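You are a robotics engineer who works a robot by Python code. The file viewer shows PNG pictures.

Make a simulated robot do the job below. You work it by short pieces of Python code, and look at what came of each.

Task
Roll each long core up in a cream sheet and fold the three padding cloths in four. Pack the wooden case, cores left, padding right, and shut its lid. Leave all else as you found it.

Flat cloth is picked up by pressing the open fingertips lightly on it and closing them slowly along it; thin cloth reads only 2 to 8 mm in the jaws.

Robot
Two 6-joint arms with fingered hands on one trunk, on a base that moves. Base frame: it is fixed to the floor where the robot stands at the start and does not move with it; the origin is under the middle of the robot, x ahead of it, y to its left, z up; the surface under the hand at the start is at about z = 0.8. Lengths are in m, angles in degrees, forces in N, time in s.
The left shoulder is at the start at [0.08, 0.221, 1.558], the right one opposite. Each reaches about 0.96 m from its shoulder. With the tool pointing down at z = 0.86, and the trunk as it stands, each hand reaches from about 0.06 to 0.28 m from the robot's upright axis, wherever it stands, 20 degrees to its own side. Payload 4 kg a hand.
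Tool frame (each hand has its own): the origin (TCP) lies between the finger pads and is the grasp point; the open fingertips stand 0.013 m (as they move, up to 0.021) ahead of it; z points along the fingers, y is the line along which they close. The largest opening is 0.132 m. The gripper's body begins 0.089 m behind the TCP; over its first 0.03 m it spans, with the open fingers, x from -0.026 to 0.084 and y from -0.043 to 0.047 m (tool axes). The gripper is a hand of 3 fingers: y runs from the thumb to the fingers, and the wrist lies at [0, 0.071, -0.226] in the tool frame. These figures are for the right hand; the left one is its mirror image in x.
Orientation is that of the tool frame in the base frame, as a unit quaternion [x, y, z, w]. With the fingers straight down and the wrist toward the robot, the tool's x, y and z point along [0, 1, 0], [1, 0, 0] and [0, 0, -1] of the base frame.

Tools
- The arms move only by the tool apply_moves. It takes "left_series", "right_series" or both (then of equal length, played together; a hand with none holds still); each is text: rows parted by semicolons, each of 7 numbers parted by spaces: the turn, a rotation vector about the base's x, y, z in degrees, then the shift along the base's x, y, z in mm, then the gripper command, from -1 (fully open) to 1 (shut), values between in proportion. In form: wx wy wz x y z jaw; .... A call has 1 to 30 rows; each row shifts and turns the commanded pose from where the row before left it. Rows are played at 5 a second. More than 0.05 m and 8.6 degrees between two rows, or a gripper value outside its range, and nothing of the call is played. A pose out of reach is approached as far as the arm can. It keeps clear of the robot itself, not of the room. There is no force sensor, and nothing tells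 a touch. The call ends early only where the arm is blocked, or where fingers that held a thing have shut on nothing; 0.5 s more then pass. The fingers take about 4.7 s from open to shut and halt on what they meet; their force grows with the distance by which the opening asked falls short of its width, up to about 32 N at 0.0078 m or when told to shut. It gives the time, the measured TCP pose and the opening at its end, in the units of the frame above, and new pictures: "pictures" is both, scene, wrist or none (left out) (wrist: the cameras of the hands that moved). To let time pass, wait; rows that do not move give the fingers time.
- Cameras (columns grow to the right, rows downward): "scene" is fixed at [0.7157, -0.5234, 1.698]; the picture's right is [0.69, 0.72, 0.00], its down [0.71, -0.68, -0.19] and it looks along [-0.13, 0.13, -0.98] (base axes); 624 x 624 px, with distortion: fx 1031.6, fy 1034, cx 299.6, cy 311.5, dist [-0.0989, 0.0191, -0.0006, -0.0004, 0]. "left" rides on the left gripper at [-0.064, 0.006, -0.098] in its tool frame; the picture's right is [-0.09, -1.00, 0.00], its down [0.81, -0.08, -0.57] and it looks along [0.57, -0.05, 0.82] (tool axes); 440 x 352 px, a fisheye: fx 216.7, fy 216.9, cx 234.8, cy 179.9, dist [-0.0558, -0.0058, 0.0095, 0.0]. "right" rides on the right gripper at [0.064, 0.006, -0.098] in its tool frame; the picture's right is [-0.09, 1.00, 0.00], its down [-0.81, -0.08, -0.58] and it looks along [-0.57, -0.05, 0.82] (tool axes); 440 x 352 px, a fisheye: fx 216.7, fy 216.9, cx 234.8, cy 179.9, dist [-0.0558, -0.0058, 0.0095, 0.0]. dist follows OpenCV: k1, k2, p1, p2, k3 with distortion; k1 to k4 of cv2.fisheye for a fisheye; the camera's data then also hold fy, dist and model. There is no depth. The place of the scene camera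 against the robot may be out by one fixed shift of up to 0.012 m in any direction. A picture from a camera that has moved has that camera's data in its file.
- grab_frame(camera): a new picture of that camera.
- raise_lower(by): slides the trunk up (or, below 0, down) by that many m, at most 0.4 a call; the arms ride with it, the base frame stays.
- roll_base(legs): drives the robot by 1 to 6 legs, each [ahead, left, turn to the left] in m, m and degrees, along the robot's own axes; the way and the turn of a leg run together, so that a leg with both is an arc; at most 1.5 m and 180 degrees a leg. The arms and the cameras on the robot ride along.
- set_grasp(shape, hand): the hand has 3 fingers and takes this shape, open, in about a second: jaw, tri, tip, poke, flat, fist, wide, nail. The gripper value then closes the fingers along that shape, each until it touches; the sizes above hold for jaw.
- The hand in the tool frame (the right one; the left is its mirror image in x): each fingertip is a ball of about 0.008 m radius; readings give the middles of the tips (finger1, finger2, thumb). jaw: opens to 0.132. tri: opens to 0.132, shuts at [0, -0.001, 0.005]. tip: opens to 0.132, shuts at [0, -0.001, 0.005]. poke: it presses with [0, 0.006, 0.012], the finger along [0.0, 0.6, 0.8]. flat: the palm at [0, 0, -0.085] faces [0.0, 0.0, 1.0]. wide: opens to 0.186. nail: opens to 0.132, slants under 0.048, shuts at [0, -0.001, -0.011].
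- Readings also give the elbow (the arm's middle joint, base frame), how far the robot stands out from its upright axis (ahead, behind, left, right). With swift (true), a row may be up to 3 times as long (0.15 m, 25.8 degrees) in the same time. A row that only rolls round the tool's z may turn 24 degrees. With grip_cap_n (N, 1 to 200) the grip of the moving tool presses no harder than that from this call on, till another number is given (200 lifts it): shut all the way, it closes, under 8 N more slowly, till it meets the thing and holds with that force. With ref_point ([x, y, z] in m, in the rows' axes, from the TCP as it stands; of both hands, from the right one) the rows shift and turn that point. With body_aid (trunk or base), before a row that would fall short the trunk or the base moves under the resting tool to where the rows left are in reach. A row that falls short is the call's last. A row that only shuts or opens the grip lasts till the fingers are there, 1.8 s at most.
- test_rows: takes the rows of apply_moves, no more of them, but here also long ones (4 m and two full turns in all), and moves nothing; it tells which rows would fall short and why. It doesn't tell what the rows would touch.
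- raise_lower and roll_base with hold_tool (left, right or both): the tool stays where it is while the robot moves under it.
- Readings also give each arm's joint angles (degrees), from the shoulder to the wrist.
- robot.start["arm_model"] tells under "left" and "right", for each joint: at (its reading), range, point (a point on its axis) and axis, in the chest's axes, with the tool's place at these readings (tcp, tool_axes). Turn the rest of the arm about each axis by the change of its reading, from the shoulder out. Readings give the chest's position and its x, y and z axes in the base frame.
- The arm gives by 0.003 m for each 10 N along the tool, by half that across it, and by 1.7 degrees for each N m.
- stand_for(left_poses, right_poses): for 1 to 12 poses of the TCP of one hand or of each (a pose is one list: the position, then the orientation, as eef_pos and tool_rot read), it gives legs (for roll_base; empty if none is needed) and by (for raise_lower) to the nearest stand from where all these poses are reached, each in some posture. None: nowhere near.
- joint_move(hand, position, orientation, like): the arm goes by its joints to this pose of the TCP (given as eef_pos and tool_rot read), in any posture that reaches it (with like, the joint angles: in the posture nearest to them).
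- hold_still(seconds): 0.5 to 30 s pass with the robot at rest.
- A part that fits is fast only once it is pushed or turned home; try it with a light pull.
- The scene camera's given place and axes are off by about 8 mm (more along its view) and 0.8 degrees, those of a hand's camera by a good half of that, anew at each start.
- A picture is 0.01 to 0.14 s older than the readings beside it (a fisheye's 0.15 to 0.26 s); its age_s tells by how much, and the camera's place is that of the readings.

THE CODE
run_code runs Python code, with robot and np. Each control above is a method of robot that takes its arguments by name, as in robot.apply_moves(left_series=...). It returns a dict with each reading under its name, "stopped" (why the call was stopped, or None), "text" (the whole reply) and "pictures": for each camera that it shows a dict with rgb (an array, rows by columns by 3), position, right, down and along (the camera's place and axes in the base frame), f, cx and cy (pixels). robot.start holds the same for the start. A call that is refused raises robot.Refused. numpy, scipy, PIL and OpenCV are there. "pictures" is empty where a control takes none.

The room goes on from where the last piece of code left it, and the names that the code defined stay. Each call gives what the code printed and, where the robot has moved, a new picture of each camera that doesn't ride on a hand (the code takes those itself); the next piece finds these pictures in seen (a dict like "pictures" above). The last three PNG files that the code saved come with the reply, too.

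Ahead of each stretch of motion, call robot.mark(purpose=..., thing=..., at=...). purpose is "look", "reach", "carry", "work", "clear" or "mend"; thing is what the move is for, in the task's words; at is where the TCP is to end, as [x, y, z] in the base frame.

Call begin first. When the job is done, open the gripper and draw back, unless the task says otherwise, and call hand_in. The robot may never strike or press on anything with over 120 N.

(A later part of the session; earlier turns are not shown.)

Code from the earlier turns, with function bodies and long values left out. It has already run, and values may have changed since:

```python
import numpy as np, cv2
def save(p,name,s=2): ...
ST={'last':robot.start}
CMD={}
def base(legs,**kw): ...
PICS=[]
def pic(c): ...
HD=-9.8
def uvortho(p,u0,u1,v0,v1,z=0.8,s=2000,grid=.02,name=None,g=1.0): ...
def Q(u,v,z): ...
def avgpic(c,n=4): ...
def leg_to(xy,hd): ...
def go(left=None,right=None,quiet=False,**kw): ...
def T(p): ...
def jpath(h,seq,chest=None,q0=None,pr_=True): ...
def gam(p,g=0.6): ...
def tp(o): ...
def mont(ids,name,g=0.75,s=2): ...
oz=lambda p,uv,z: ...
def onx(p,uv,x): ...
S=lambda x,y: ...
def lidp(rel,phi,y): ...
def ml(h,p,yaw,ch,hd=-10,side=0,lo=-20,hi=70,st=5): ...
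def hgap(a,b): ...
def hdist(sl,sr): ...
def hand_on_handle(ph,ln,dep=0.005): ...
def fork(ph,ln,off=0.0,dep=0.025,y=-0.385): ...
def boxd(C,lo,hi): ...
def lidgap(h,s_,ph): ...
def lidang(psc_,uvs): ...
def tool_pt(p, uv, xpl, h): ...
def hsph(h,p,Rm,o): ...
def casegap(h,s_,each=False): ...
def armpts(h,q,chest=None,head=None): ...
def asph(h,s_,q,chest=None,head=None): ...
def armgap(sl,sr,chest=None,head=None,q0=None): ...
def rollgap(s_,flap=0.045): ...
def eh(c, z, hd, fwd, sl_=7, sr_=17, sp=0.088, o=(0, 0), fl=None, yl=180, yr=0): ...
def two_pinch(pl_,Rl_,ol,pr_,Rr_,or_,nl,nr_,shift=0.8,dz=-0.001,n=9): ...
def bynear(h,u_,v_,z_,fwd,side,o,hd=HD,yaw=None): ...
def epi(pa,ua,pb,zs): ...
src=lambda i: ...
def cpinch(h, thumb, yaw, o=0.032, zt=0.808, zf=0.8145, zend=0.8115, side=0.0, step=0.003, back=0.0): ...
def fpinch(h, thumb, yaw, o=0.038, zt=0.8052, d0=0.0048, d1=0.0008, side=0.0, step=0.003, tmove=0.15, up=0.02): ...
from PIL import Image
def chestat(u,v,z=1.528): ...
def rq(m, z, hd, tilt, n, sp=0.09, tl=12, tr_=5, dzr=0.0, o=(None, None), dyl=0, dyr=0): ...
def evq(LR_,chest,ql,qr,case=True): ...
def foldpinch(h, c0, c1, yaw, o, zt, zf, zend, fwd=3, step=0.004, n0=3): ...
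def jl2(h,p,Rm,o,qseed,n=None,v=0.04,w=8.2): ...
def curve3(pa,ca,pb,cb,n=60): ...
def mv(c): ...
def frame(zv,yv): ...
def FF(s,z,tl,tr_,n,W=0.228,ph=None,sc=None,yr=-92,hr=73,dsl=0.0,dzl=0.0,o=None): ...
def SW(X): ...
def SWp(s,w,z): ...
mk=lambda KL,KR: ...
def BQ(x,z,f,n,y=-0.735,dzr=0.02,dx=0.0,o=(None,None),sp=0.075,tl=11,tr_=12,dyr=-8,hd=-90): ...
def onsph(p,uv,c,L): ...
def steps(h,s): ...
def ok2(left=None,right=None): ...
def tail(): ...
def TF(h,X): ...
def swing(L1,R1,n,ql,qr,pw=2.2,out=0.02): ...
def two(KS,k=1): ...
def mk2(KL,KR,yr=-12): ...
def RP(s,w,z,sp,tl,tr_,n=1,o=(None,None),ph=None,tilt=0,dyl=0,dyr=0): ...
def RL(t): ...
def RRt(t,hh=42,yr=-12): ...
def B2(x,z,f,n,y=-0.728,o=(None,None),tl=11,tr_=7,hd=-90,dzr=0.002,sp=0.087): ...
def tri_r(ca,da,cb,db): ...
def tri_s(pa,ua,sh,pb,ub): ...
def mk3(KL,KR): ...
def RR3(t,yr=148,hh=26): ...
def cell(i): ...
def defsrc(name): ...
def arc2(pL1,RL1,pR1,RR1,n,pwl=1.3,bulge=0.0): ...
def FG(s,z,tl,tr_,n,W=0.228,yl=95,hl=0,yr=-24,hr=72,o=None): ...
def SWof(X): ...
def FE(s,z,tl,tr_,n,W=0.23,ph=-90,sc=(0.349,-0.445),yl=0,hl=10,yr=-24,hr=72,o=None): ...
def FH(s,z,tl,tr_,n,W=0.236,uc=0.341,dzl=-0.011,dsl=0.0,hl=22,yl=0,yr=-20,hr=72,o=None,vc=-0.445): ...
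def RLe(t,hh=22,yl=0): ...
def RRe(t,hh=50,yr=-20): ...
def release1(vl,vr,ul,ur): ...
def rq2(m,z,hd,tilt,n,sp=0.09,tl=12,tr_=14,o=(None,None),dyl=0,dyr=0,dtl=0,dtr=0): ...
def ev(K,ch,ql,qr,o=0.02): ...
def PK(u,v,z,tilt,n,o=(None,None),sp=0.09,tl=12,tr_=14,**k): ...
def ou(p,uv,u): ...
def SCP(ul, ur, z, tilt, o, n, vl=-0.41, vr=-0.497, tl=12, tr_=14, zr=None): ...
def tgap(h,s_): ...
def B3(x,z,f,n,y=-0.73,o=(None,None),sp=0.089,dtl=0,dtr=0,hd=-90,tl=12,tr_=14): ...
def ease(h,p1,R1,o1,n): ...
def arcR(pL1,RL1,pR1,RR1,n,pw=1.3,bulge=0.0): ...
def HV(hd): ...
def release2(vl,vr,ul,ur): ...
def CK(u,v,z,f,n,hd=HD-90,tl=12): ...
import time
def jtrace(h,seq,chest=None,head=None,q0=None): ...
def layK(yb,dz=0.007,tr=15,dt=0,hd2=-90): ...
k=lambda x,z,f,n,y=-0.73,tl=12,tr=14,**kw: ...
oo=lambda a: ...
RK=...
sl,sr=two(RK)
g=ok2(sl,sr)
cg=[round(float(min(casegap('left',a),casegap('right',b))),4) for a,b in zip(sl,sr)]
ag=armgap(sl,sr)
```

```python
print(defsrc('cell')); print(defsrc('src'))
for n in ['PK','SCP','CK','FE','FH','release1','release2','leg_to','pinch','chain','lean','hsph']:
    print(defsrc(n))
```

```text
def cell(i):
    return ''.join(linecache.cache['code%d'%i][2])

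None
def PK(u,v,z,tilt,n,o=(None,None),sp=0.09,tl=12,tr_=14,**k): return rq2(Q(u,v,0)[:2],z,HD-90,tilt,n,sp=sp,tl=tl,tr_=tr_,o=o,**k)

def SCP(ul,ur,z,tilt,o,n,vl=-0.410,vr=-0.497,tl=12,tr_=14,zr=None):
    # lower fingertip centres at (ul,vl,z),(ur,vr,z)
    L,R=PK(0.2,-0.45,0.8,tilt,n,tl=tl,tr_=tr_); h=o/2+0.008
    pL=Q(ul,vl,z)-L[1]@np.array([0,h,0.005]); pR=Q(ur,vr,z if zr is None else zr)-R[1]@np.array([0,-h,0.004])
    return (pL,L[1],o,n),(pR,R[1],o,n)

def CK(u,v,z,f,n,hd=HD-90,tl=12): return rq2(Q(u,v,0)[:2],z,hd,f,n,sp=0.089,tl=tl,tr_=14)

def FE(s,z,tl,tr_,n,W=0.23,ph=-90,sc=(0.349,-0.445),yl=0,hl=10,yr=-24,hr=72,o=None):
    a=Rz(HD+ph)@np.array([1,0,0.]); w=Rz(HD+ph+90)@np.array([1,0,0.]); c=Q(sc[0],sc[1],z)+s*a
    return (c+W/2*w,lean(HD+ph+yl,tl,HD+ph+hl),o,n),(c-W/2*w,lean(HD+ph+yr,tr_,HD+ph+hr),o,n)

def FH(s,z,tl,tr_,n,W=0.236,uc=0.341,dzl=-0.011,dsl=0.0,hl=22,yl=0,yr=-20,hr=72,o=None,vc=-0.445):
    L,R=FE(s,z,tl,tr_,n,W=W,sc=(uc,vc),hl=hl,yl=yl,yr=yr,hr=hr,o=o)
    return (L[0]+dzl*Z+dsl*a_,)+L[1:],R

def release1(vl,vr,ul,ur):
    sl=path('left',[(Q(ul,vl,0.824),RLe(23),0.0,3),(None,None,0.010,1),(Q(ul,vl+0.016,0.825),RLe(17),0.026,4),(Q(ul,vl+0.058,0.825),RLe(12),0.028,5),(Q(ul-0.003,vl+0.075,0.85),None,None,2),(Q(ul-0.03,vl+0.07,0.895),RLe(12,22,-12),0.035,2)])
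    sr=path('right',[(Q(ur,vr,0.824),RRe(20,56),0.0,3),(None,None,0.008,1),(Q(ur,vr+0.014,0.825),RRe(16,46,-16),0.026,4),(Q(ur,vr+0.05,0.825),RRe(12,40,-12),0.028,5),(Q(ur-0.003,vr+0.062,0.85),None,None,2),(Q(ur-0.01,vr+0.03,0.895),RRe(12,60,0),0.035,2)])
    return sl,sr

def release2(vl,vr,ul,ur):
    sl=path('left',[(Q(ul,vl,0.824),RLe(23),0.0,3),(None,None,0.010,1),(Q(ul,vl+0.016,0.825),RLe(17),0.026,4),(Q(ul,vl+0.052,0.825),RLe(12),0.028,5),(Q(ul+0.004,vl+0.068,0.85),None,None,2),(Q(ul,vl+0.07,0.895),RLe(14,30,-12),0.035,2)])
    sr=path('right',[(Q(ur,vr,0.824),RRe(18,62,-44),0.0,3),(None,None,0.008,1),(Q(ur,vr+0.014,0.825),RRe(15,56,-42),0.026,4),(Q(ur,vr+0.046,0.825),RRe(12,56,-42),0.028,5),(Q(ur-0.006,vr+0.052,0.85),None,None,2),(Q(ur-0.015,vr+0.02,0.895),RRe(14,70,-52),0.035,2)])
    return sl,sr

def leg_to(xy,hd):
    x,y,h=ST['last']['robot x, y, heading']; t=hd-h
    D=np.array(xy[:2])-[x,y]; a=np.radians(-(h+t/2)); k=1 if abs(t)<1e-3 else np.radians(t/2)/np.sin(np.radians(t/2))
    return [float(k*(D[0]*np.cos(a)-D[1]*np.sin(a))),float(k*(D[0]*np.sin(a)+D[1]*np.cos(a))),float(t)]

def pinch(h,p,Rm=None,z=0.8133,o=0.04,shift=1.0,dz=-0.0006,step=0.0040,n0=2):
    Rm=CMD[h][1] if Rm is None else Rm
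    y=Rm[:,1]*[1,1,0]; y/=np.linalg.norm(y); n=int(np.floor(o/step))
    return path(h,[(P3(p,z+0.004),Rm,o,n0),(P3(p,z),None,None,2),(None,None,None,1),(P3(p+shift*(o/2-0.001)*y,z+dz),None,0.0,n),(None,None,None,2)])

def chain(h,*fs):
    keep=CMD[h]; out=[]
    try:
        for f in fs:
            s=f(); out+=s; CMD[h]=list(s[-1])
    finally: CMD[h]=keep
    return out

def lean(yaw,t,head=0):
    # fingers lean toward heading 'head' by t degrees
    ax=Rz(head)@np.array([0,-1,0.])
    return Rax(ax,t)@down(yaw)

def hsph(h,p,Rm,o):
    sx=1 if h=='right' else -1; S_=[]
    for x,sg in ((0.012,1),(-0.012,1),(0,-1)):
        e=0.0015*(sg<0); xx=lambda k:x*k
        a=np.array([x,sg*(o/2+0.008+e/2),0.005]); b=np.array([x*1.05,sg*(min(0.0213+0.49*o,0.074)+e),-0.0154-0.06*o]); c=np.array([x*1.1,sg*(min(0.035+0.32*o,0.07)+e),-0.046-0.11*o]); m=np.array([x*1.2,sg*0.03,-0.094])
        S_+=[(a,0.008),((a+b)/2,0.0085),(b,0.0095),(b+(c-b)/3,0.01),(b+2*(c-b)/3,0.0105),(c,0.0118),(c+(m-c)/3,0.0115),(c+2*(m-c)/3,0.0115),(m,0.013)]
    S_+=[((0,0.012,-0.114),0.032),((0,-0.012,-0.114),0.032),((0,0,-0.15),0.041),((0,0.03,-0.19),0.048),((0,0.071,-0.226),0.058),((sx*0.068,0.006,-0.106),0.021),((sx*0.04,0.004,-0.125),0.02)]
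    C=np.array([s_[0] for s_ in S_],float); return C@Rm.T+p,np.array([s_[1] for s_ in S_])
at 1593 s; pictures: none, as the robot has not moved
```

```python
import linecache,re
ks=sorted(int(x[4:]) for x in linecache.cache if re.fullmatch(r'code\d+',x)); print(ks[0],ks[-1],len(ks))
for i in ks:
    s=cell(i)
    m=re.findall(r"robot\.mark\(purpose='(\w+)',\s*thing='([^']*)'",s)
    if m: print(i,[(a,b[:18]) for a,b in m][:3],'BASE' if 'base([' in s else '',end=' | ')
def redfrac(p):
    a=p['rgb'].astype(int); return ((a[...,0]>90)&(a[...,0]>2.0*a[...,1])&(a[...,0]>1.9*a[...,2])).mean()
print()
print([(p['id'],p['cam'][0],round(float(redfrac(p)),3)) for p in PICS if redfrac(p)>0.01][-60:], len(PICS))
```

```text
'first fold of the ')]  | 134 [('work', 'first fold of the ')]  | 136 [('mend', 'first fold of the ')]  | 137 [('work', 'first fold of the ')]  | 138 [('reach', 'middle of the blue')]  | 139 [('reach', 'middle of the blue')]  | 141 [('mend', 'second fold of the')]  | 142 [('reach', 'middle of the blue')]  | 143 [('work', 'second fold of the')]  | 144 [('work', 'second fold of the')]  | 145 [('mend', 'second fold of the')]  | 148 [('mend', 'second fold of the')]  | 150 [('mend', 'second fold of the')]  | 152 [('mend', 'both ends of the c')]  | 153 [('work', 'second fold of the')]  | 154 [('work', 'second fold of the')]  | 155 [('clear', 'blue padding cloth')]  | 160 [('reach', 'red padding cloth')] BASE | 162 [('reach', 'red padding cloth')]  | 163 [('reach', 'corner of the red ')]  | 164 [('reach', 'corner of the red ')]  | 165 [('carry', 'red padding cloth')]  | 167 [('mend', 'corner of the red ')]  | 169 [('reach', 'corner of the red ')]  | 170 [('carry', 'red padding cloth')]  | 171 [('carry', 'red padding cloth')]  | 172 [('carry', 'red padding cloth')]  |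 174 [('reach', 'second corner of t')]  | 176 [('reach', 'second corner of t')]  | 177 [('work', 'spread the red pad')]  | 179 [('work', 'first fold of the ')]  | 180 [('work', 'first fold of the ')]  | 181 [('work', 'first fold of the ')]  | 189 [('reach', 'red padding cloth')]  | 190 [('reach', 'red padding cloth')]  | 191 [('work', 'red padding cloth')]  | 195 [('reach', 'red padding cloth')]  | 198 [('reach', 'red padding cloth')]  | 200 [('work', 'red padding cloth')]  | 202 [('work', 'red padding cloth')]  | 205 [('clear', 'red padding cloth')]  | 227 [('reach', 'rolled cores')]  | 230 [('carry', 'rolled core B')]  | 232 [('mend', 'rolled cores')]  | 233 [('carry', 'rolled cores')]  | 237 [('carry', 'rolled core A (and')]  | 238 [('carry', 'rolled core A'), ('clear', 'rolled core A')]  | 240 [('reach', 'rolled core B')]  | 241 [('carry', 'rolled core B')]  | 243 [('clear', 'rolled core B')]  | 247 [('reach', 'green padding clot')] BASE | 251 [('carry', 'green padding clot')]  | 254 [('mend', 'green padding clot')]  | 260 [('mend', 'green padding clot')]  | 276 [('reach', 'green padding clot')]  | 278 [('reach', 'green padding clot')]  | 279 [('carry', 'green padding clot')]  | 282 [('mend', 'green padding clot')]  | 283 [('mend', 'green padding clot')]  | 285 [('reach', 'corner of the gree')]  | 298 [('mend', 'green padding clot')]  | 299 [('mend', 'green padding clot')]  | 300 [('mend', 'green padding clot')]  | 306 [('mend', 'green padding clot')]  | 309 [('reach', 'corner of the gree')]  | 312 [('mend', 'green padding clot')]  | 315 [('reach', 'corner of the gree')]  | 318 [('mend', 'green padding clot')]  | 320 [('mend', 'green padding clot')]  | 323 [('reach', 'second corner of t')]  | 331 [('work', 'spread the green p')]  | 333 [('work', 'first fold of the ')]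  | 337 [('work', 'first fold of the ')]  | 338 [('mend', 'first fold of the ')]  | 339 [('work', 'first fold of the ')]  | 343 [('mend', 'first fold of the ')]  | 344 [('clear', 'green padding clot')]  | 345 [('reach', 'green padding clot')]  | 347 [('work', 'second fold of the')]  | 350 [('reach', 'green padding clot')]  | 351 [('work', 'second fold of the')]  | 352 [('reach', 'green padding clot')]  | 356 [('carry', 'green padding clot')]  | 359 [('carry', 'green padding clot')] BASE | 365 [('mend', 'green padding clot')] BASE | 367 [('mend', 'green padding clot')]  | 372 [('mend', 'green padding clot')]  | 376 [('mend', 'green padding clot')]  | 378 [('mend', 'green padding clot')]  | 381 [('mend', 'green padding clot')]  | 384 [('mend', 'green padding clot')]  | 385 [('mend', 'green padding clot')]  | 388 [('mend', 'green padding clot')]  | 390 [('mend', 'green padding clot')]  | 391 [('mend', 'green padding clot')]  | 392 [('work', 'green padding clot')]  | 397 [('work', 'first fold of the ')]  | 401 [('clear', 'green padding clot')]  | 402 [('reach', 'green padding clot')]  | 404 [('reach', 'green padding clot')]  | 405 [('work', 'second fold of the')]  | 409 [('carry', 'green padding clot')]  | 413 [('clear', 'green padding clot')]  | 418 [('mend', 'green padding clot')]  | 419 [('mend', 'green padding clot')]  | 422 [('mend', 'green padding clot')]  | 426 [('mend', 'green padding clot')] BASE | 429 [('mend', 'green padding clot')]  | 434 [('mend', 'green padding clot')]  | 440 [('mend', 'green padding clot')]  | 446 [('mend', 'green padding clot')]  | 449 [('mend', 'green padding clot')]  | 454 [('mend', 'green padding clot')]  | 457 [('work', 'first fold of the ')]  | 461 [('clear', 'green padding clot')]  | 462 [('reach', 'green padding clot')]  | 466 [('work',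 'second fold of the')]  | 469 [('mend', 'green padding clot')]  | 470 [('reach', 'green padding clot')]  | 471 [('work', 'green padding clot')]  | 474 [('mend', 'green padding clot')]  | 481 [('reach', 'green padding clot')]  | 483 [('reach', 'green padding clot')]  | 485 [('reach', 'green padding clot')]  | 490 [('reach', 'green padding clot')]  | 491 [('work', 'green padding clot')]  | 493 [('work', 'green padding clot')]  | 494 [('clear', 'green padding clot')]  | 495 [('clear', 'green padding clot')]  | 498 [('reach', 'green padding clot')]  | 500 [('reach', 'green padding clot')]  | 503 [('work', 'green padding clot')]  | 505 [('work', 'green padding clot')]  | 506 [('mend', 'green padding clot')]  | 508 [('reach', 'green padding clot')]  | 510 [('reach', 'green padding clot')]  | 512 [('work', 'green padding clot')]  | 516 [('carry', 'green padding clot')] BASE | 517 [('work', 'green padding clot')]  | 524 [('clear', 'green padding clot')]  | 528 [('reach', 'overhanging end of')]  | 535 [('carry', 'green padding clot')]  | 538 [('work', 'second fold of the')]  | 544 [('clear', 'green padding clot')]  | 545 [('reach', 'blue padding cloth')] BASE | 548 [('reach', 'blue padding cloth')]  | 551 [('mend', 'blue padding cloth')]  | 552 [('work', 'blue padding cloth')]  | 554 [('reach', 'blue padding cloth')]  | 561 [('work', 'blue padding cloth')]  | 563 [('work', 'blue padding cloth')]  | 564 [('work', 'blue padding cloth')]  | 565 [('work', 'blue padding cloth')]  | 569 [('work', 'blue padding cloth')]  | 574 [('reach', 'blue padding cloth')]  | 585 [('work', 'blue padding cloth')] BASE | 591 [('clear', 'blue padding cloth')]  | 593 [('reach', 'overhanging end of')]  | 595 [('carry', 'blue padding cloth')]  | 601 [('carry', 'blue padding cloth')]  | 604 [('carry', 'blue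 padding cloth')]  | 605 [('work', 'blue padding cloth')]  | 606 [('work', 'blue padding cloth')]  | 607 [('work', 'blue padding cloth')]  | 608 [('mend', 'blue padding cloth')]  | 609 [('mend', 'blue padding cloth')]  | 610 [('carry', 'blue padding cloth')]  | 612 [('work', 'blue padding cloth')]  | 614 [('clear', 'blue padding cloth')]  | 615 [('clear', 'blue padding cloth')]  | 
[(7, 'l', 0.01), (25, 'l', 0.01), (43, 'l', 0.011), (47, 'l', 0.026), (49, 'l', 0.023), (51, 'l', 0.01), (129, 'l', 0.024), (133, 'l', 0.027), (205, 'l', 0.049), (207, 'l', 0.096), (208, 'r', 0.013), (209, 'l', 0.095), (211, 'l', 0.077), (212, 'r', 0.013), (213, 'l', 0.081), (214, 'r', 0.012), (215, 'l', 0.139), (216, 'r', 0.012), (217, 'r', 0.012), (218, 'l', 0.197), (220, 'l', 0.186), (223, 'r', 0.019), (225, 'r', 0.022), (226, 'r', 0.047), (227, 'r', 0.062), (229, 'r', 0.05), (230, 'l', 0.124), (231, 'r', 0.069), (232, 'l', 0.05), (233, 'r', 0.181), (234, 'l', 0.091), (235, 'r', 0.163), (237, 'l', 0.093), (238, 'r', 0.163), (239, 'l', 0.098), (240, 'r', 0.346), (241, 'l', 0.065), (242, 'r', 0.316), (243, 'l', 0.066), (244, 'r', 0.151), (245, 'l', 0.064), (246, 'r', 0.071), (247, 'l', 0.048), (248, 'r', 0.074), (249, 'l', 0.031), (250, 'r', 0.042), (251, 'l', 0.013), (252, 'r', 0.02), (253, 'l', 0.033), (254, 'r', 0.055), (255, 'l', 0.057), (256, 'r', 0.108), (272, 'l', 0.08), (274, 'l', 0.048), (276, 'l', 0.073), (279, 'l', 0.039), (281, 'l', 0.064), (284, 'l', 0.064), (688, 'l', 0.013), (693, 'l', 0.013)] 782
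at 1593 s; pictures: none, as the robot has not moved
```

```python
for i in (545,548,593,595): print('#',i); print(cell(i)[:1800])
im=Image.new('RGB',(880*2,704*2))
for j,i in enumerate((255,256,276,281)):
    im.paste(Image.fromarray(gam(PICS[i],0.75)['rgb']).resize((880,704),Image.LANCZOS),((j%2)*880,(j//2)*704))
im.save('old.png')
```

```text
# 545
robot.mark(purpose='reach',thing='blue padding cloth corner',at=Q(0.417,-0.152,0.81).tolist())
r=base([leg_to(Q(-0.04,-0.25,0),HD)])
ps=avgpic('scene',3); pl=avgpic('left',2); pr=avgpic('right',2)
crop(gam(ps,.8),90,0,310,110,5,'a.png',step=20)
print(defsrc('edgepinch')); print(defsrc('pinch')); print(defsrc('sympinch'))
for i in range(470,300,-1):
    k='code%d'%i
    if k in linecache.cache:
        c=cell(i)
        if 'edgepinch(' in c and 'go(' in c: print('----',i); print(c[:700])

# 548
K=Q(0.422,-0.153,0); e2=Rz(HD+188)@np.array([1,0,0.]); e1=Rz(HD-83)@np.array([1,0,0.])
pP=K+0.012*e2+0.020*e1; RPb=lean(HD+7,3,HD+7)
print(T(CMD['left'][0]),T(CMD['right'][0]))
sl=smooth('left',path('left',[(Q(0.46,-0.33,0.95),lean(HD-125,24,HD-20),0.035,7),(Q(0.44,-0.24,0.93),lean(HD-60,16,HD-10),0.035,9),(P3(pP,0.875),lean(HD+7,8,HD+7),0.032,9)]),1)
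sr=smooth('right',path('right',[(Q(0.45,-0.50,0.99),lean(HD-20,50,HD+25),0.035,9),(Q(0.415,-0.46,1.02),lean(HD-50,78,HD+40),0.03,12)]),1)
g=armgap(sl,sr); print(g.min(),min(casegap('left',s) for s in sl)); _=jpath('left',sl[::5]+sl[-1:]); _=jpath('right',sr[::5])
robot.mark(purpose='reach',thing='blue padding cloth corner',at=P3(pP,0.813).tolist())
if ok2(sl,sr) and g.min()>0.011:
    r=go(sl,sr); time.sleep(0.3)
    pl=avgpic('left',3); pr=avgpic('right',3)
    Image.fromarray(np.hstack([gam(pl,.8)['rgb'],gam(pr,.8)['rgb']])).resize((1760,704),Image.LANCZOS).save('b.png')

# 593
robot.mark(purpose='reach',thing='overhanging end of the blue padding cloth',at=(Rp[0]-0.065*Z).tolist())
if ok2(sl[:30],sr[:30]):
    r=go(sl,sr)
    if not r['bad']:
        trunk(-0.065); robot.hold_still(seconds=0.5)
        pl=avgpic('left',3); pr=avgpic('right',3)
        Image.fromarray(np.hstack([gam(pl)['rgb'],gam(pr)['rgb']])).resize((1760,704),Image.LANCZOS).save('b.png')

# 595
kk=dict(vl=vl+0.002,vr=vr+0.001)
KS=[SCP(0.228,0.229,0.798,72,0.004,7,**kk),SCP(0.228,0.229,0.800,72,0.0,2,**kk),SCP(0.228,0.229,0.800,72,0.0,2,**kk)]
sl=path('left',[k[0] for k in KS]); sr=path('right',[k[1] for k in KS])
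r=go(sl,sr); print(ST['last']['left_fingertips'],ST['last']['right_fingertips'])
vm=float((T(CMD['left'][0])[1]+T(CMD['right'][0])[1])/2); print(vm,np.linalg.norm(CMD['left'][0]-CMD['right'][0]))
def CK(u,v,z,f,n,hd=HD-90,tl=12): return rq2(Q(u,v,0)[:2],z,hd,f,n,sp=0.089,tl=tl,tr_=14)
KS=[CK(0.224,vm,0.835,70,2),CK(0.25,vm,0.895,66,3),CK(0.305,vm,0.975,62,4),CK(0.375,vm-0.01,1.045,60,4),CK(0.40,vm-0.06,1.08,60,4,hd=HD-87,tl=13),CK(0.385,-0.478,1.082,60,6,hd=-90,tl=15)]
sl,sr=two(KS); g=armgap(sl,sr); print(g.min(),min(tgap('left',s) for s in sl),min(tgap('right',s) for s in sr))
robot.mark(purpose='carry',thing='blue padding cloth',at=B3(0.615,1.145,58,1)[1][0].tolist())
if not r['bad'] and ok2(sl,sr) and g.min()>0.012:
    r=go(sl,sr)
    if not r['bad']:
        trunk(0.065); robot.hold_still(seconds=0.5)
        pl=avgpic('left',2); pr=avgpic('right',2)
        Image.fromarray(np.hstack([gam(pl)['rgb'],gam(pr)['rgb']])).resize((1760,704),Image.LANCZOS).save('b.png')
at 1593 s; pictures: old.png
```

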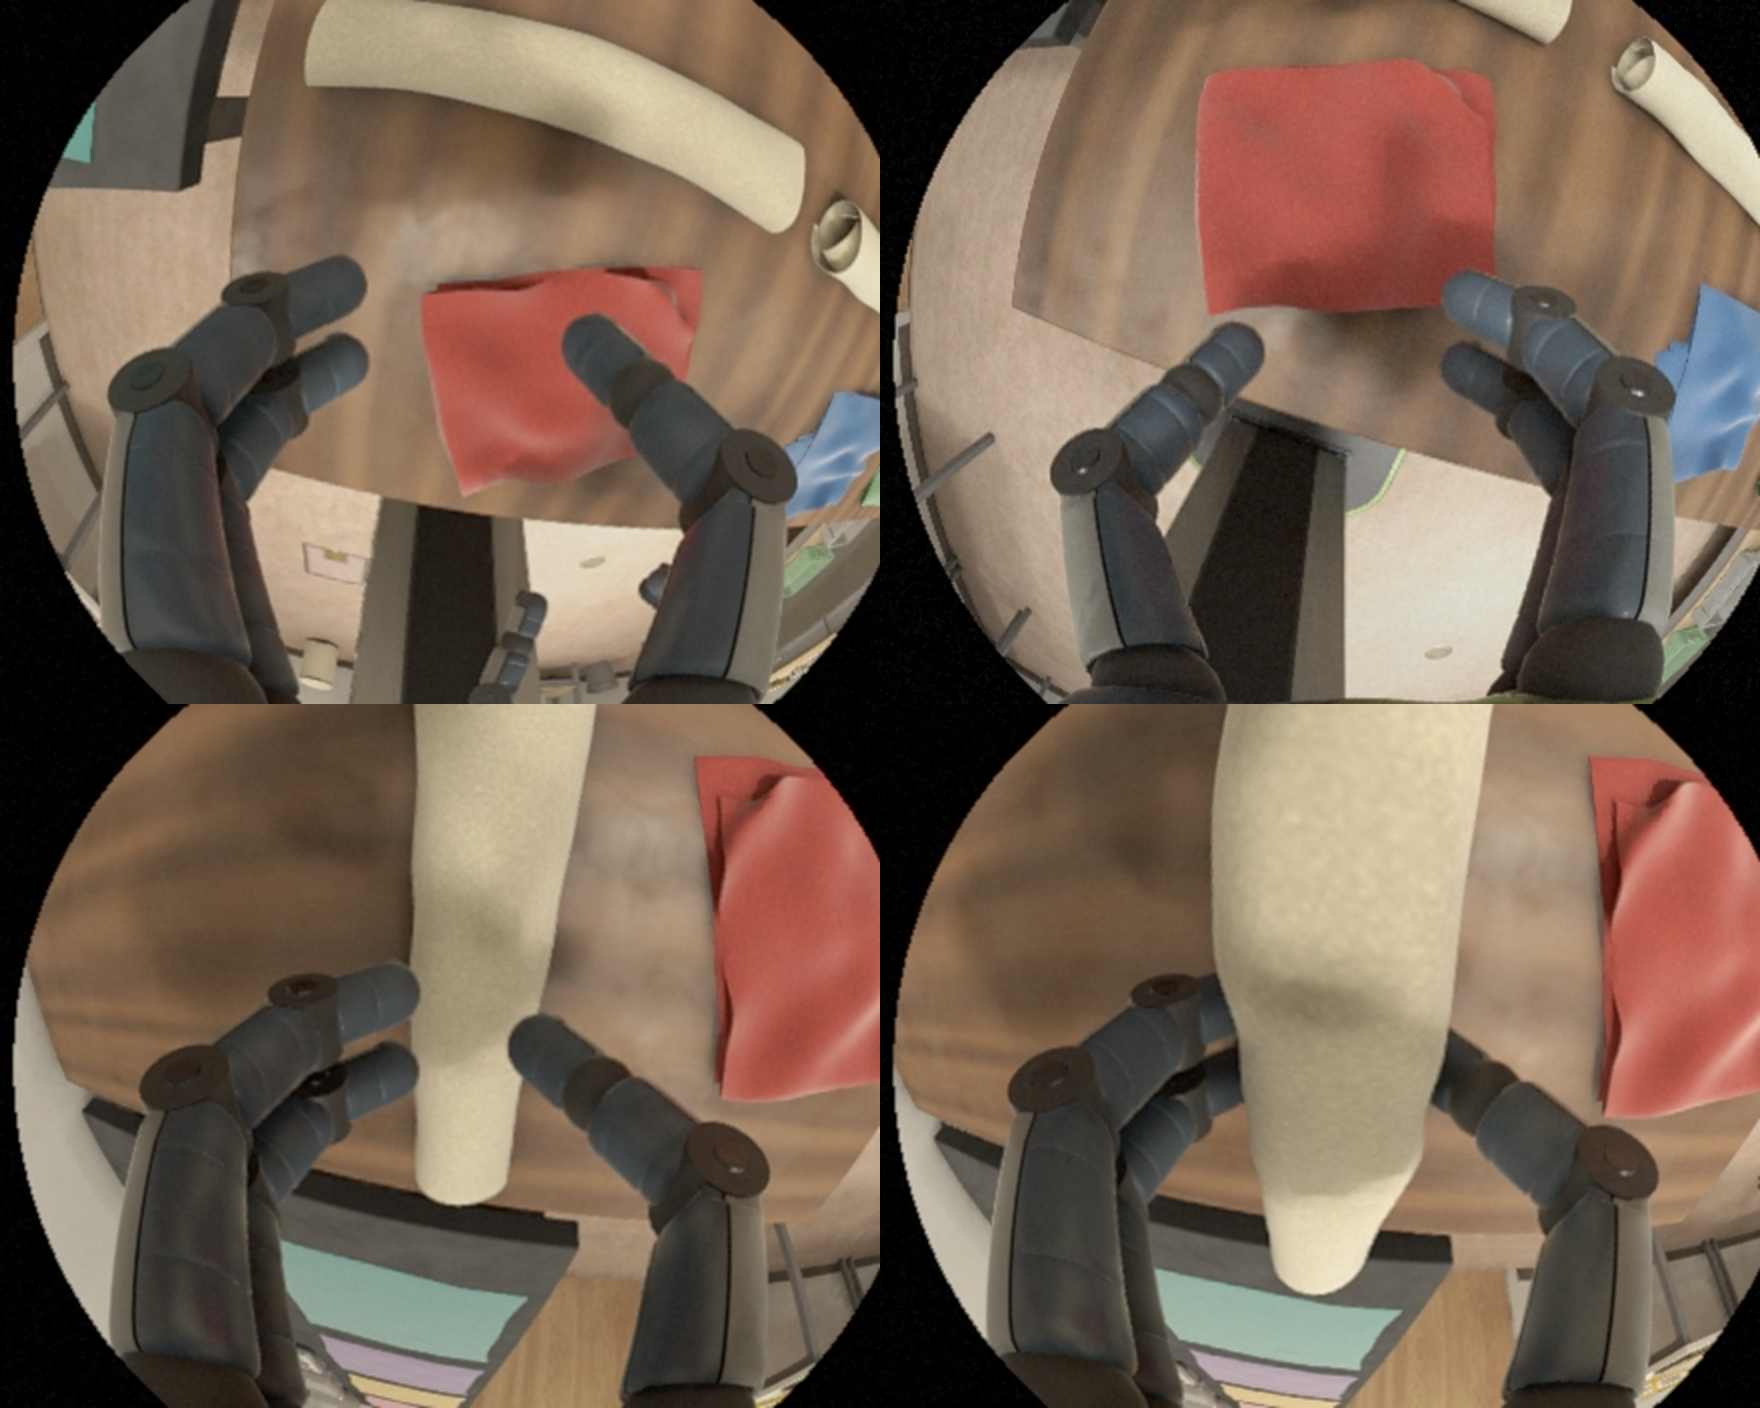

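```python
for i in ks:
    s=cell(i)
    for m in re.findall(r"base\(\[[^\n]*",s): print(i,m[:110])
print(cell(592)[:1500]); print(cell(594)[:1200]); print(defsrc('uvortho')); print(defsrc('tgap')); print(defsrc('tp'))
print({k_:v for k_,v in ST['last'].items() if 'stand' in k_ or 'out' in k_})
```

```text
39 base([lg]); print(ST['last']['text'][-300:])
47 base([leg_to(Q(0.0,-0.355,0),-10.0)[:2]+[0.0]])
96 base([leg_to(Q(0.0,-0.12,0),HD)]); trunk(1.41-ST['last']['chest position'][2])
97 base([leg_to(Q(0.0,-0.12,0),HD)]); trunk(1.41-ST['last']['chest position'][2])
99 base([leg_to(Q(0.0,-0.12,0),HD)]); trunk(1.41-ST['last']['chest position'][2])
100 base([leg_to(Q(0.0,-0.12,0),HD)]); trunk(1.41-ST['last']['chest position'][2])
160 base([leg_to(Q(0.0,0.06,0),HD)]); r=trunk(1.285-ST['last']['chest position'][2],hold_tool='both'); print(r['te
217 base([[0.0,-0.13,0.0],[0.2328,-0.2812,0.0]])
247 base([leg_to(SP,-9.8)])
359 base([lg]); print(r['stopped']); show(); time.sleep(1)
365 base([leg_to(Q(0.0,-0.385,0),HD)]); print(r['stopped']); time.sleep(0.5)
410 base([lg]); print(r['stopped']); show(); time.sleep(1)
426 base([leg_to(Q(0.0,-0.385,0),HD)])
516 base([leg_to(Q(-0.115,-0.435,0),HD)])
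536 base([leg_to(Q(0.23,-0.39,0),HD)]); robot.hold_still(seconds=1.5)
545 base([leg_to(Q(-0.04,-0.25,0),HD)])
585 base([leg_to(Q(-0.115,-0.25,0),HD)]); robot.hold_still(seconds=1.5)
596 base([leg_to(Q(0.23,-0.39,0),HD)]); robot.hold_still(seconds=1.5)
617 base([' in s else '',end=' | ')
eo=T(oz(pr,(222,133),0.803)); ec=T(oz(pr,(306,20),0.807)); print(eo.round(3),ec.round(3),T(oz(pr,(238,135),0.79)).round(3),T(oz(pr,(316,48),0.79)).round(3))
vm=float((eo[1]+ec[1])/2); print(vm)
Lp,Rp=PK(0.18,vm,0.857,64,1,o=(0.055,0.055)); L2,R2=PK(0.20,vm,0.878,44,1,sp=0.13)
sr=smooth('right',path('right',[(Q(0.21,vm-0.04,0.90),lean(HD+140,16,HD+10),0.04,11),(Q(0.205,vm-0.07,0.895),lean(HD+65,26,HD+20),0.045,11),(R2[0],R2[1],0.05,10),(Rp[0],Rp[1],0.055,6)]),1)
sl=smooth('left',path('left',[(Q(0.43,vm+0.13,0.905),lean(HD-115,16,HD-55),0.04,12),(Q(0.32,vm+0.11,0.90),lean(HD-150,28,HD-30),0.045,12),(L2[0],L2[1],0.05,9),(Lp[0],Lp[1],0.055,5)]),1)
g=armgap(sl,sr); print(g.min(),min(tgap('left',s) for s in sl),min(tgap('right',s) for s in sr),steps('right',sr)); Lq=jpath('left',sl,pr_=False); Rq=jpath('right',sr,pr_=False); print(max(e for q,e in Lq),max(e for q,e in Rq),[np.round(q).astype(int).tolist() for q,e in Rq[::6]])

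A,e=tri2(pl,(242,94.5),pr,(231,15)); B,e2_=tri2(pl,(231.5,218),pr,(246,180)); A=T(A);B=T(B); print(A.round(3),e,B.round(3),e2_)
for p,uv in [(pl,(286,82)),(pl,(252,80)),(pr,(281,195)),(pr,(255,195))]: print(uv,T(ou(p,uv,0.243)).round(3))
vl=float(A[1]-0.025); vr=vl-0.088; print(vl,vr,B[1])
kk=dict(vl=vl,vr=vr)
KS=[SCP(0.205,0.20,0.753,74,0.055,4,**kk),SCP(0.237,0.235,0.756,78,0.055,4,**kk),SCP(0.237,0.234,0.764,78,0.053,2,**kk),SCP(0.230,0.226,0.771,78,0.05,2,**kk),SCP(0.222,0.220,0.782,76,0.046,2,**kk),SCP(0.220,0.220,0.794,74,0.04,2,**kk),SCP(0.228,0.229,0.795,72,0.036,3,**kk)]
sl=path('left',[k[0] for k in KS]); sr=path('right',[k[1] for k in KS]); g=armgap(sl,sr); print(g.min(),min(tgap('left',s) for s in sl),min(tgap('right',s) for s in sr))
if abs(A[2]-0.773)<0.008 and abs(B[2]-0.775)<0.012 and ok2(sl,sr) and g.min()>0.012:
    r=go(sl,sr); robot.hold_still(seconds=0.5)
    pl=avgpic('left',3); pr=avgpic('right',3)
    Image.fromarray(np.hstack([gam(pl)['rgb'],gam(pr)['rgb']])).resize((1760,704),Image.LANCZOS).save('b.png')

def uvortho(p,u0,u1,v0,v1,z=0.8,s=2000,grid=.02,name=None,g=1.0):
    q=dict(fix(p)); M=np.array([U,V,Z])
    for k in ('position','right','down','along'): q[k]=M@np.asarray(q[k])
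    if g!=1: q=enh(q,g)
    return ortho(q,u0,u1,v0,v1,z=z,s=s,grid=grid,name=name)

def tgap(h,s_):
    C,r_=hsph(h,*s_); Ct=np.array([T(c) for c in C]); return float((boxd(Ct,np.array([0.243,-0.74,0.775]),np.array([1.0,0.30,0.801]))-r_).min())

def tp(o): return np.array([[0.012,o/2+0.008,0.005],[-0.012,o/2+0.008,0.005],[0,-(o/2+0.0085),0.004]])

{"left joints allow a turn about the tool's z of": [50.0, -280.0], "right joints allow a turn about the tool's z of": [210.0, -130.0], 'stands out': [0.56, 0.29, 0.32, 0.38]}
at 1593 s; pictures: none, as the robot has not moved
```

```python
def PD(u,v,zb,yaw,o,n,sp=0.09,tl=12,tr=14,dz=(0,0)):
    # both hands pressing: thumb and outer finger level, ball bottoms at zb
    out=[]
    for i,h in enumerate(('left','right')):
        best=None
        for t in np.arange(-8,8.01,0.25):
            K=rq2(Q(u,v,0)[:2],0.82,HD+yaw-90,t,n,sp=sp,tl=tl,tr_=tr)[i]; zt=(tp(o)@K[1].T)[:,2]
            e=abs(zt[:2].min()-zt[2])
            if best is None or e<best[0]: best=(e,K,zt.min(),t)
        K=best[1]; p=K[0].copy(); p[2]=zb+dz[i]+0.008-best[2]; out.append((p,K[1],o,n))
    return tuple(out)
ch=chestat(-0.115,0.055); ql,qr=ST['last']['left_joint angles'],ST['last']['right_joint angles']
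for K in (PD(0.376,0.101,0.85,21.5,0.04,1),PD(0.376,0.101,0.806,21.5,0.04,1),PD(0.33,0.08,0.806,14,0.04,1),PD(0.284,0.05,0.806,0,0.04,1),PD(0.284,0.05,0.84,0,0.04,1)):
    ev(K,ch,ql,qr,o=0.04); ev(K,ch-[0,0,0.03],ql,qr,o=0.04); ev(K,ch+[0,0,0.02],ql,qr,o=0.04); print([np.round([T(K[i][0]+K[i][1]@t) for t in tp(0.04)],3).tolist() for i in (0,1)])
```

```text
[-19, -5, 0, 90, -20, -52, -128] 0.000 [-21, 30, 0, 42, 11, -109, -6] 0.000 gap 0.021 case 0.048 0.048
[-19, -5, 0, 96, -18, -57, -130] 0.000 [-21, 28, 0, 52, 12, -115, -4] 0.008 gap 0.021 case 0.048 0.048
[-19, -4, 0, 86, -21, -49, -126] 0.000 [-21, 34, 0, 33, 11, -103, -7] 0.000 gap 0.021 case 0.048 0.048
[[[0.338, 0.121, 0.863], [0.329, 0.142, 0.858], [0.386, 0.152, 0.858]], [[0.414, 0.081, 0.864], [0.423, 0.06, 0.858], [0.366, 0.05, 0.858]]]
[-19, -3, 0, 81, -22, -45, -124] 0.000 [-21, 44, 0, 7, 11, -89, -10] 0.004 gap 0.021 case 0.004 0.004
[-19, -4, 0, 87, -20, -50, -127] 0.000 [-21, 32, 0, 36, 11, -105, -7] 0.000 gap 0.021 case 0.004 0.004
[-19, -2, 0, 76, -23, -42, -122] 0.000 [-21, 34, 0, 25, 10, -96, -8] 0.018 gap 0.021 case 0.004 0.004
[[[0.338, 0.121, 0.819], [0.329, 0.142, 0.814], [0.386, 0.152, 0.814]], [[0.414, 0.081, 0.82], [0.423, 0.06, 0.814], [0.366, 0.05, 0.814]]]
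[-23, -8, 0, 86, -19, -44, -129] 0.000 [-20, 20, 0, 51, 15, -107, 0] 0.000 gap 0.021 case 0.004 0.004
[-23, -9, 0, 92, -18, -49, -131] 0.000 [-20, 17, 0, 60, 16, -113, 2] 0.000 gap 0.021 case 0.004 0.004
[-23, -7, 0, 81, -21, -41, -127] 0.000 [-20, 22, 0, 44, 15, -102, -1] 0.000 gap 0.021 case 0.004 0.004
[[[0.295, 0.104, 0.819], [0.289, 0.127, 0.814], [0.347, 0.13, 0.814]], [[0.365, 0.056, 0.82], [0.371, 0.033, 0.814], [0.313, 0.03, 0.814]]]
[-27, -10, 0, 88, -11, -41, -142] 0.000 [-17, 5, 0, 72, 22, -108, 12] 0.000 gap 0.021 case 0.004 0.004
[-27, -12, 0, 94, -10, -46, -144] 0.000 [-17, 3, 0, 79, 23, -114, 15] 0.000 gap 0.021 case 0.004 0.004
[-27, -9, 0, 84, -12, -38, -141] 0.000 [-17, 6, 0, 66, 21, -105, 11] 0.000 gap 0.021 case 0.004 0.004
[[[0.256, 0.082, 0.819], [0.256, 0.106, 0.814], [0.312, 0.094, 0.814]], [[0.312, 0.018, 0.82], [0.312, -0.005, 0.814], [0.256, 0.006, 0.814]]]
[-27, -12, 0, 95, -10, -47, -144] 0.000 [-17, 3, 0, 79, 23, -114, 15] 0.000 gap 0.021 case 0.038 0.038
[-27, -13, 0, 101, -9, -52, -145] 0.000 [-17, 2, 0, 86, 24, -115, 17] 0.027 gap 0.021 case 0.038 0.038
[-27, -11, 0, 91, -11, -44, -143] 0.000 [-17, 4, 0, 75, 22, -111, 13] 0.000 gap 0.021 case 0.038 0.038
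[[[0.256, 0.082, 0.853], [0.256, 0.106, 0.848], [0.312, 0.094, 0.848]], [[0.312, 0.018, 0.854], [0.312, -0.005, 0.848], [0.256, 0.006, 0.848]]]
at 1593 s; pictures: none, as the robot has not moved
```

```python
for vb_,zc in ((0.09,1.528),(0.10,1.52),(0.11,1.52)):
    ch=chestat(-0.115,vb_,zc); print('---',vb_,zc)
    for K in (PD(0.376,0.101,0.85,21.5,0.04,1),PD(0.376,0.101,0.806,21.5,0.04,1),PD(0.284,0.075,0.806,0,0.04,1),PD(0.284,0.075,0.83,0,0.04,1)):
        ev(K,ch,ql,qr,o=0.04)
```

```text
--- 0.09 1.528
[-24, -3, 0, 88, -23, -54, -121] 0.000 [-18, 27, 0, 47, 9, -112, -9] 0.000 gap 0.021 case 0.048 0.048
[-24, -1, 0, 79, -26, -47, -117] 0.000 [-18, 35, 0, 25, 9, -98, -11] 0.000 gap 0.021 case 0.004 0.004
[-29, -10, 0, 87, -13, -42, -140] 0.000 [-16, 4, 0, 72, 21, -109, 11] 0.000 gap 0.021 case 0.004 0.004
[-29, -11, 0, 93, -12, -46, -141] 0.000 [-16, 3, 0, 78, 22, -113, 13] 0.000 gap 0.021 case 0.028 0.028
--- 0.1 1.52
[-26, -2, 0, 89, -23, -56, -120] 0.000 [-16, 26, 0, 51, 9, -114, -10] 0.000 gap 0.021 case 0.048 0.048
[-26, -1, 0, 80, -26, -49, -116] 0.000 [-16, 32, 0, 33, 8, -102, -12] 0.000 gap 0.021 case 0.004 0.004
[-30, -9, 0, 89, -14, -43, -138] 0.000 [-14, 4, 0, 75, 20, -111, 10] 0.000 gap 0.021 case 0.004 0.004
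[-30, -10, 0, 94, -13, -47, -139] 0.000 [-14, 2, 0, 80, 21, -115, 12] 0.000 gap 0.021 case 0.028 0.028
--- 0.11 1.52
[-27, -2, 0, 88, -24, -56, -119] 0.000 [-15, 25, 0, 52, 8, -115, -11] 0.000 gap 0.021 case 0.048 0.048
[-27, 0, 0, 79, -27, -49, -115] 0.000 [-15, 31, 0, 35, 7, -103, -12] 0.000 gap 0.021 case 0.004 0.004
[-32, -8, 0, 88, -15, -44, -136] 0.000 [-13, 3, 0, 75, 20, -111, 9] 0.000 gap 0.021 case 0.004 0.004
[-32, -9, 0, 93, -14, -48, -137] 0.000 [-13, 2, 0, 80, 20, -115, 11] 0.004 gap 0.021 case 0.028 0.028
at 1593 s; pictures: none, as the robot has not moved
```

```python
robot.mark(purpose='reach',thing='red padding cloth',at=Q(0.376,0.101,0.82).tolist())
r=base([leg_to(Q(-0.115,0.09,0),HD)])
print(T(CMD['left'][0]),T(CMD['right'][0]))
if not r['stopped']:
    KS=[rq2(Q(0.375,-0.02,0)[:2],0.925,HD+14-90,25,5,sp=0.095,tl=13,tr_=14,o=(0.04,0.04)),rq2(Q(0.362,0.092,0)[:2],0.882,HD+21.5-90,13,6,sp=0.09,tl=12,tr_=14,o=(0.04,0.04))]
    sl,sr=two(KS); g=ok2(sl,sr); ag=armgap(sl,sr); print(ag)
    if g and ag.min()>0.011:
        go(sl,sr); time.sleep(0.3)
        pl=avgpic('left',3); pr=avgpic('right',3)
        Image.fromarray(np.hstack([gam(pl,.75)['rgb'],gam(pr,.75)['rgb']])).resize((1760,704),Image.LANCZOS).save('b.png')
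        uvortho(gam(pl,.75),0.22,0.50,-0.04,0.24,z=0.808,s=3200,name='a.png'); uvortho(gam(pr,.75),0.22,0.50,-0.04,0.24,z=0.808,s=3200,name='c.png')
```

```text
t 1597.7 stopped None base [-0.0922, 0.1142, -10.0] chest z 1.5286
left [ 0.3698 -0.1329  0.9513] err mm [0. 0. 0.] ang 0.0 open 0.0343 q [-57, 7, 0, 78, -76, -55, -81]
right [ 0.3694 -0.2332  0.9505] err mm [0. 0. 0.] ang 0.0 open 0.0341 q [15, 2, 0, 97, 7, -110, -32]
[ 0.38702468 -0.06801724  0.9513    ] [ 0.40370253 -0.16692173  0.9505    ]
11 rows: every row is in reach
left fingertips at the last pose, as now bent (base frame): [[0.339, 0.079, 0.869], [0.342, 0.056, 0.874], [0.39, 0.078, 0.884]]
right fingertips at the last pose, as now bent (base frame): [[0.403, 0.003, 0.886], [0.409, -0.019, 0.88], [0.357, -0.018, 0.873]]
[0.036 0.034 0.032 0.03  0.028 0.027 0.025 0.024 0.023 0.022 0.021]
t 1601.1 stopped None base [-0.0922, 0.1142, -10.0] chest z 1.5286
left [0.3633 0.0736 0.8818] err mm [ 0.   0.5 -0.2] ang 0.2 open 0.0383 q [-36, -10, 0, 95, -48, -52, -99]
right [ 0.381  -0.0141  0.8819] err mm [-0.5  0.9 -0.1] ang 0.3 open 0.039 q [-17, 14, 0, 72, 9, -114, -10]
at 1601 s; pictures: scene, b.png, a.png, c.png
```

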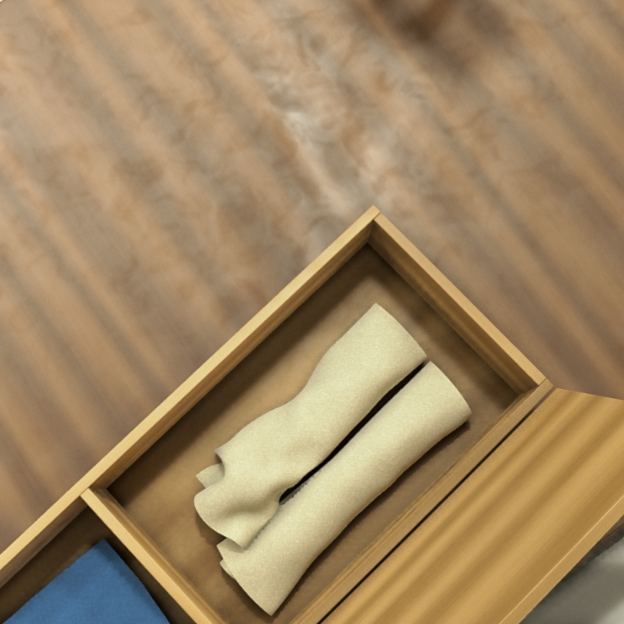

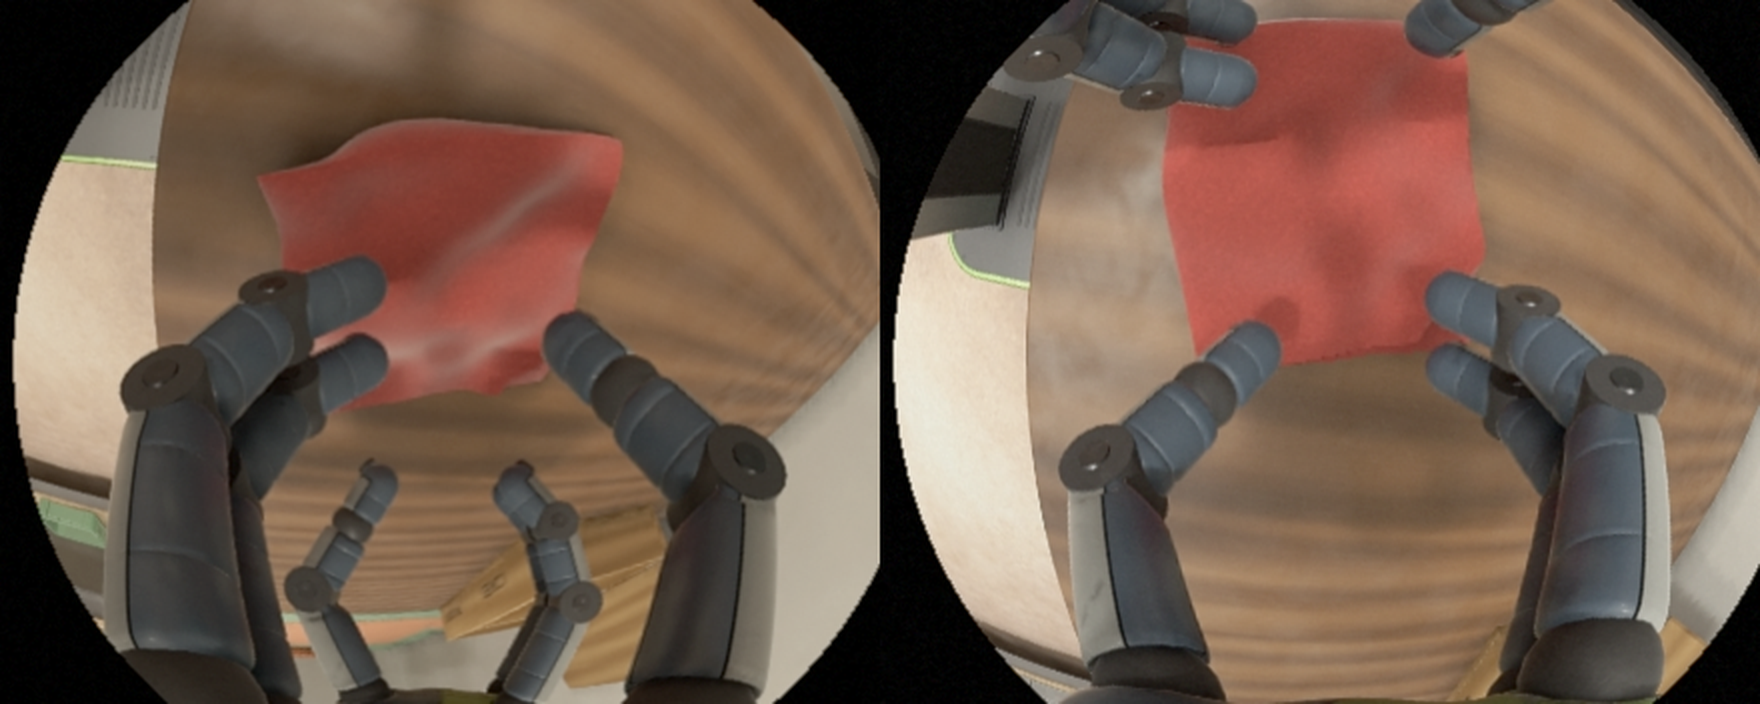

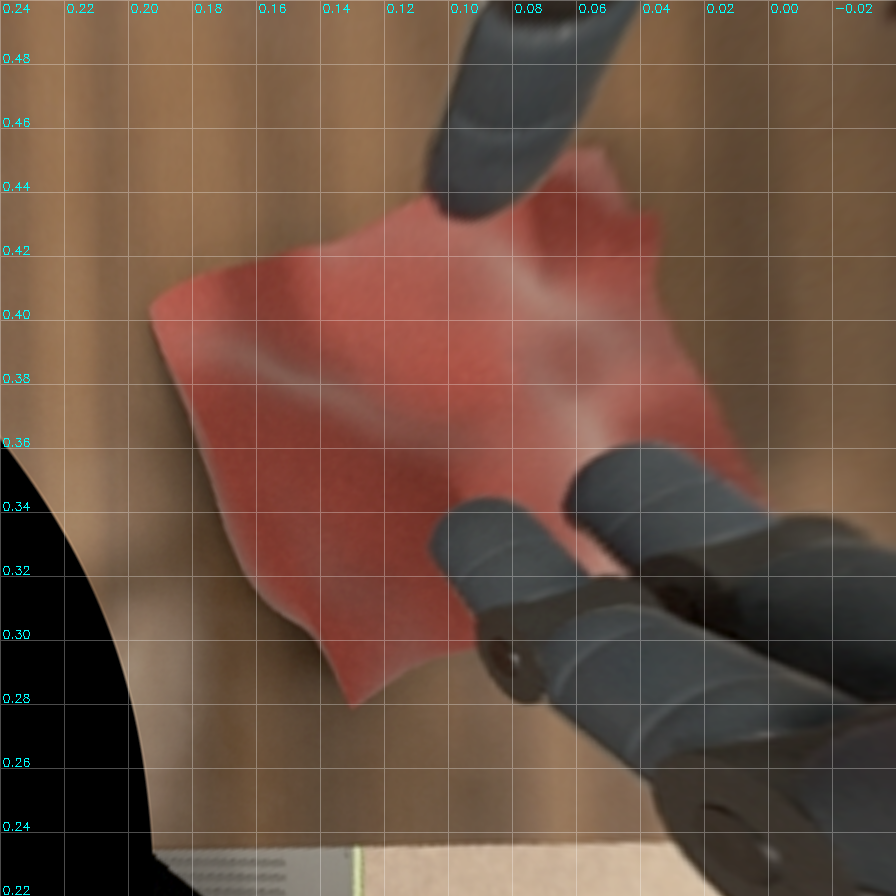

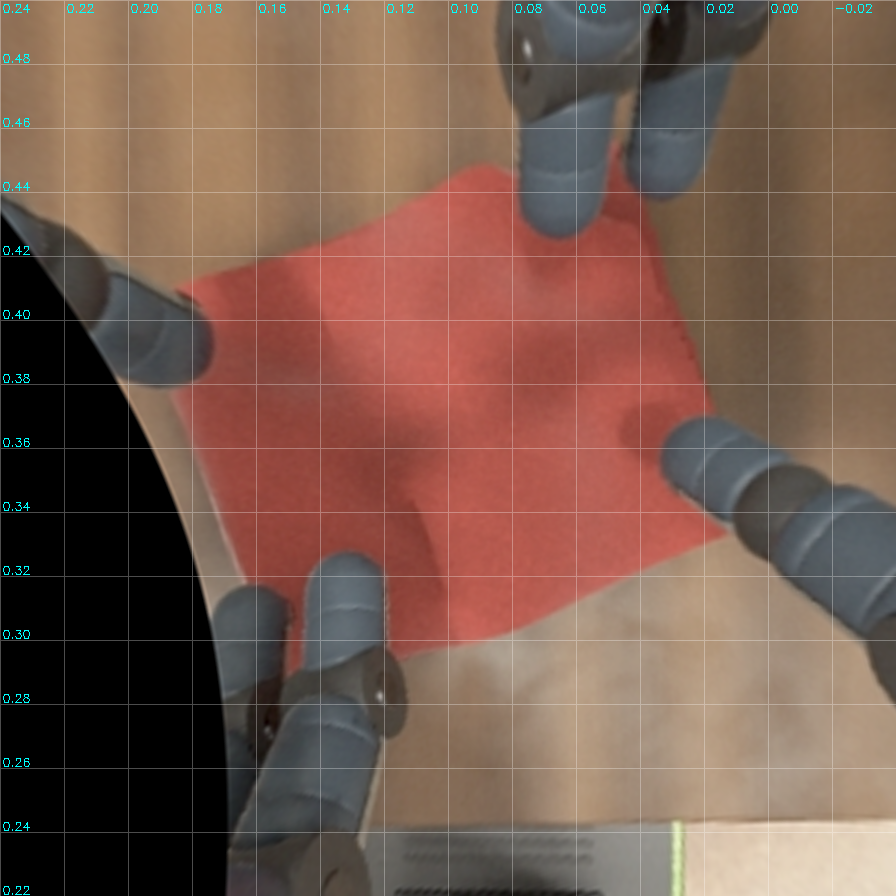

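```python
KS=[PD(0.373,0.101,0.835,21.5,0.04,3),PD(0.374,0.102,0.812,21.5,0.04,3),PD(0.374,0.102,0.806,21.5,0.04,3)]
sl,sr=two(KS); g=ok2(sl,sr); ag=armgap(sl,sr); print(ag)
f0=(ST['last']['left_fingertips'],ST['last']['right_fingertips'])
if g and ag.min()>0.011:
    go(sl,sr); time.sleep(0.3)
    print(f0); print(ST['last']['left_fingertips'],ST['last']['right_fingertips'])
    pl=avgpic('left',3); pr=avgpic('right',3)
    Image.fromarray(np.hstack([gam(pl,.75)['rgb'],gam(pr,.75)['rgb']])).resize((1760,704),Image.LANCZOS).save('b.png')
```

```text
9 rows: every row is in reach
left fingertips at the last pose, as now bent (base frame): [[0.347, 0.086, 0.814], [0.353, 0.063, 0.818], [0.405, 0.086, 0.814]]
right fingertips at the last pose, as now bent (base frame): [[0.42, 0.012, 0.82], [0.425, -0.011, 0.813], [0.366, -0.011, 0.814]]
[0.022 0.021 0.021 0.021 0.021 0.021 0.021 0.021 0.021]
t 1603.2 stopped None base [-0.0922, 0.1142, -10.0] chest z 1.5286
left [0.3776 0.0814 0.8202] err mm [0.8 0.5 0.5] ang 0.3 open 0.0384 q [-25, -2, 0, 81, -26, -47, -116]
right [ 0.3954 -0.0064  0.8195] err mm [ 0.4  0.8 -0.4] ang 0.1 open 0.039 q [-18, 31, 0, 33, 8, -102, -11]
([[-0.0115, 0.0277, 0.0048], [0.012, 0.0267, 0.0065], [0.0001, -0.0292, 0.0044]], [[0.0121, 0.0281, 0.0049], [-0.0125, 0.0285, 0.0062], [-0.0004, -0.0293, 0.0039]])
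[[-0.0115, 0.0277, 0.0048], [0.012, 0.0267, 0.0065], [0.0001, -0.0292, 0.0044]] [[0.0121, 0.0281, 0.0049], [-0.0125, 0.0285, 0.0062], [-0.0004, -0.0293, 0.0039]]
at 1604 s; pictures: scene, b.png
```

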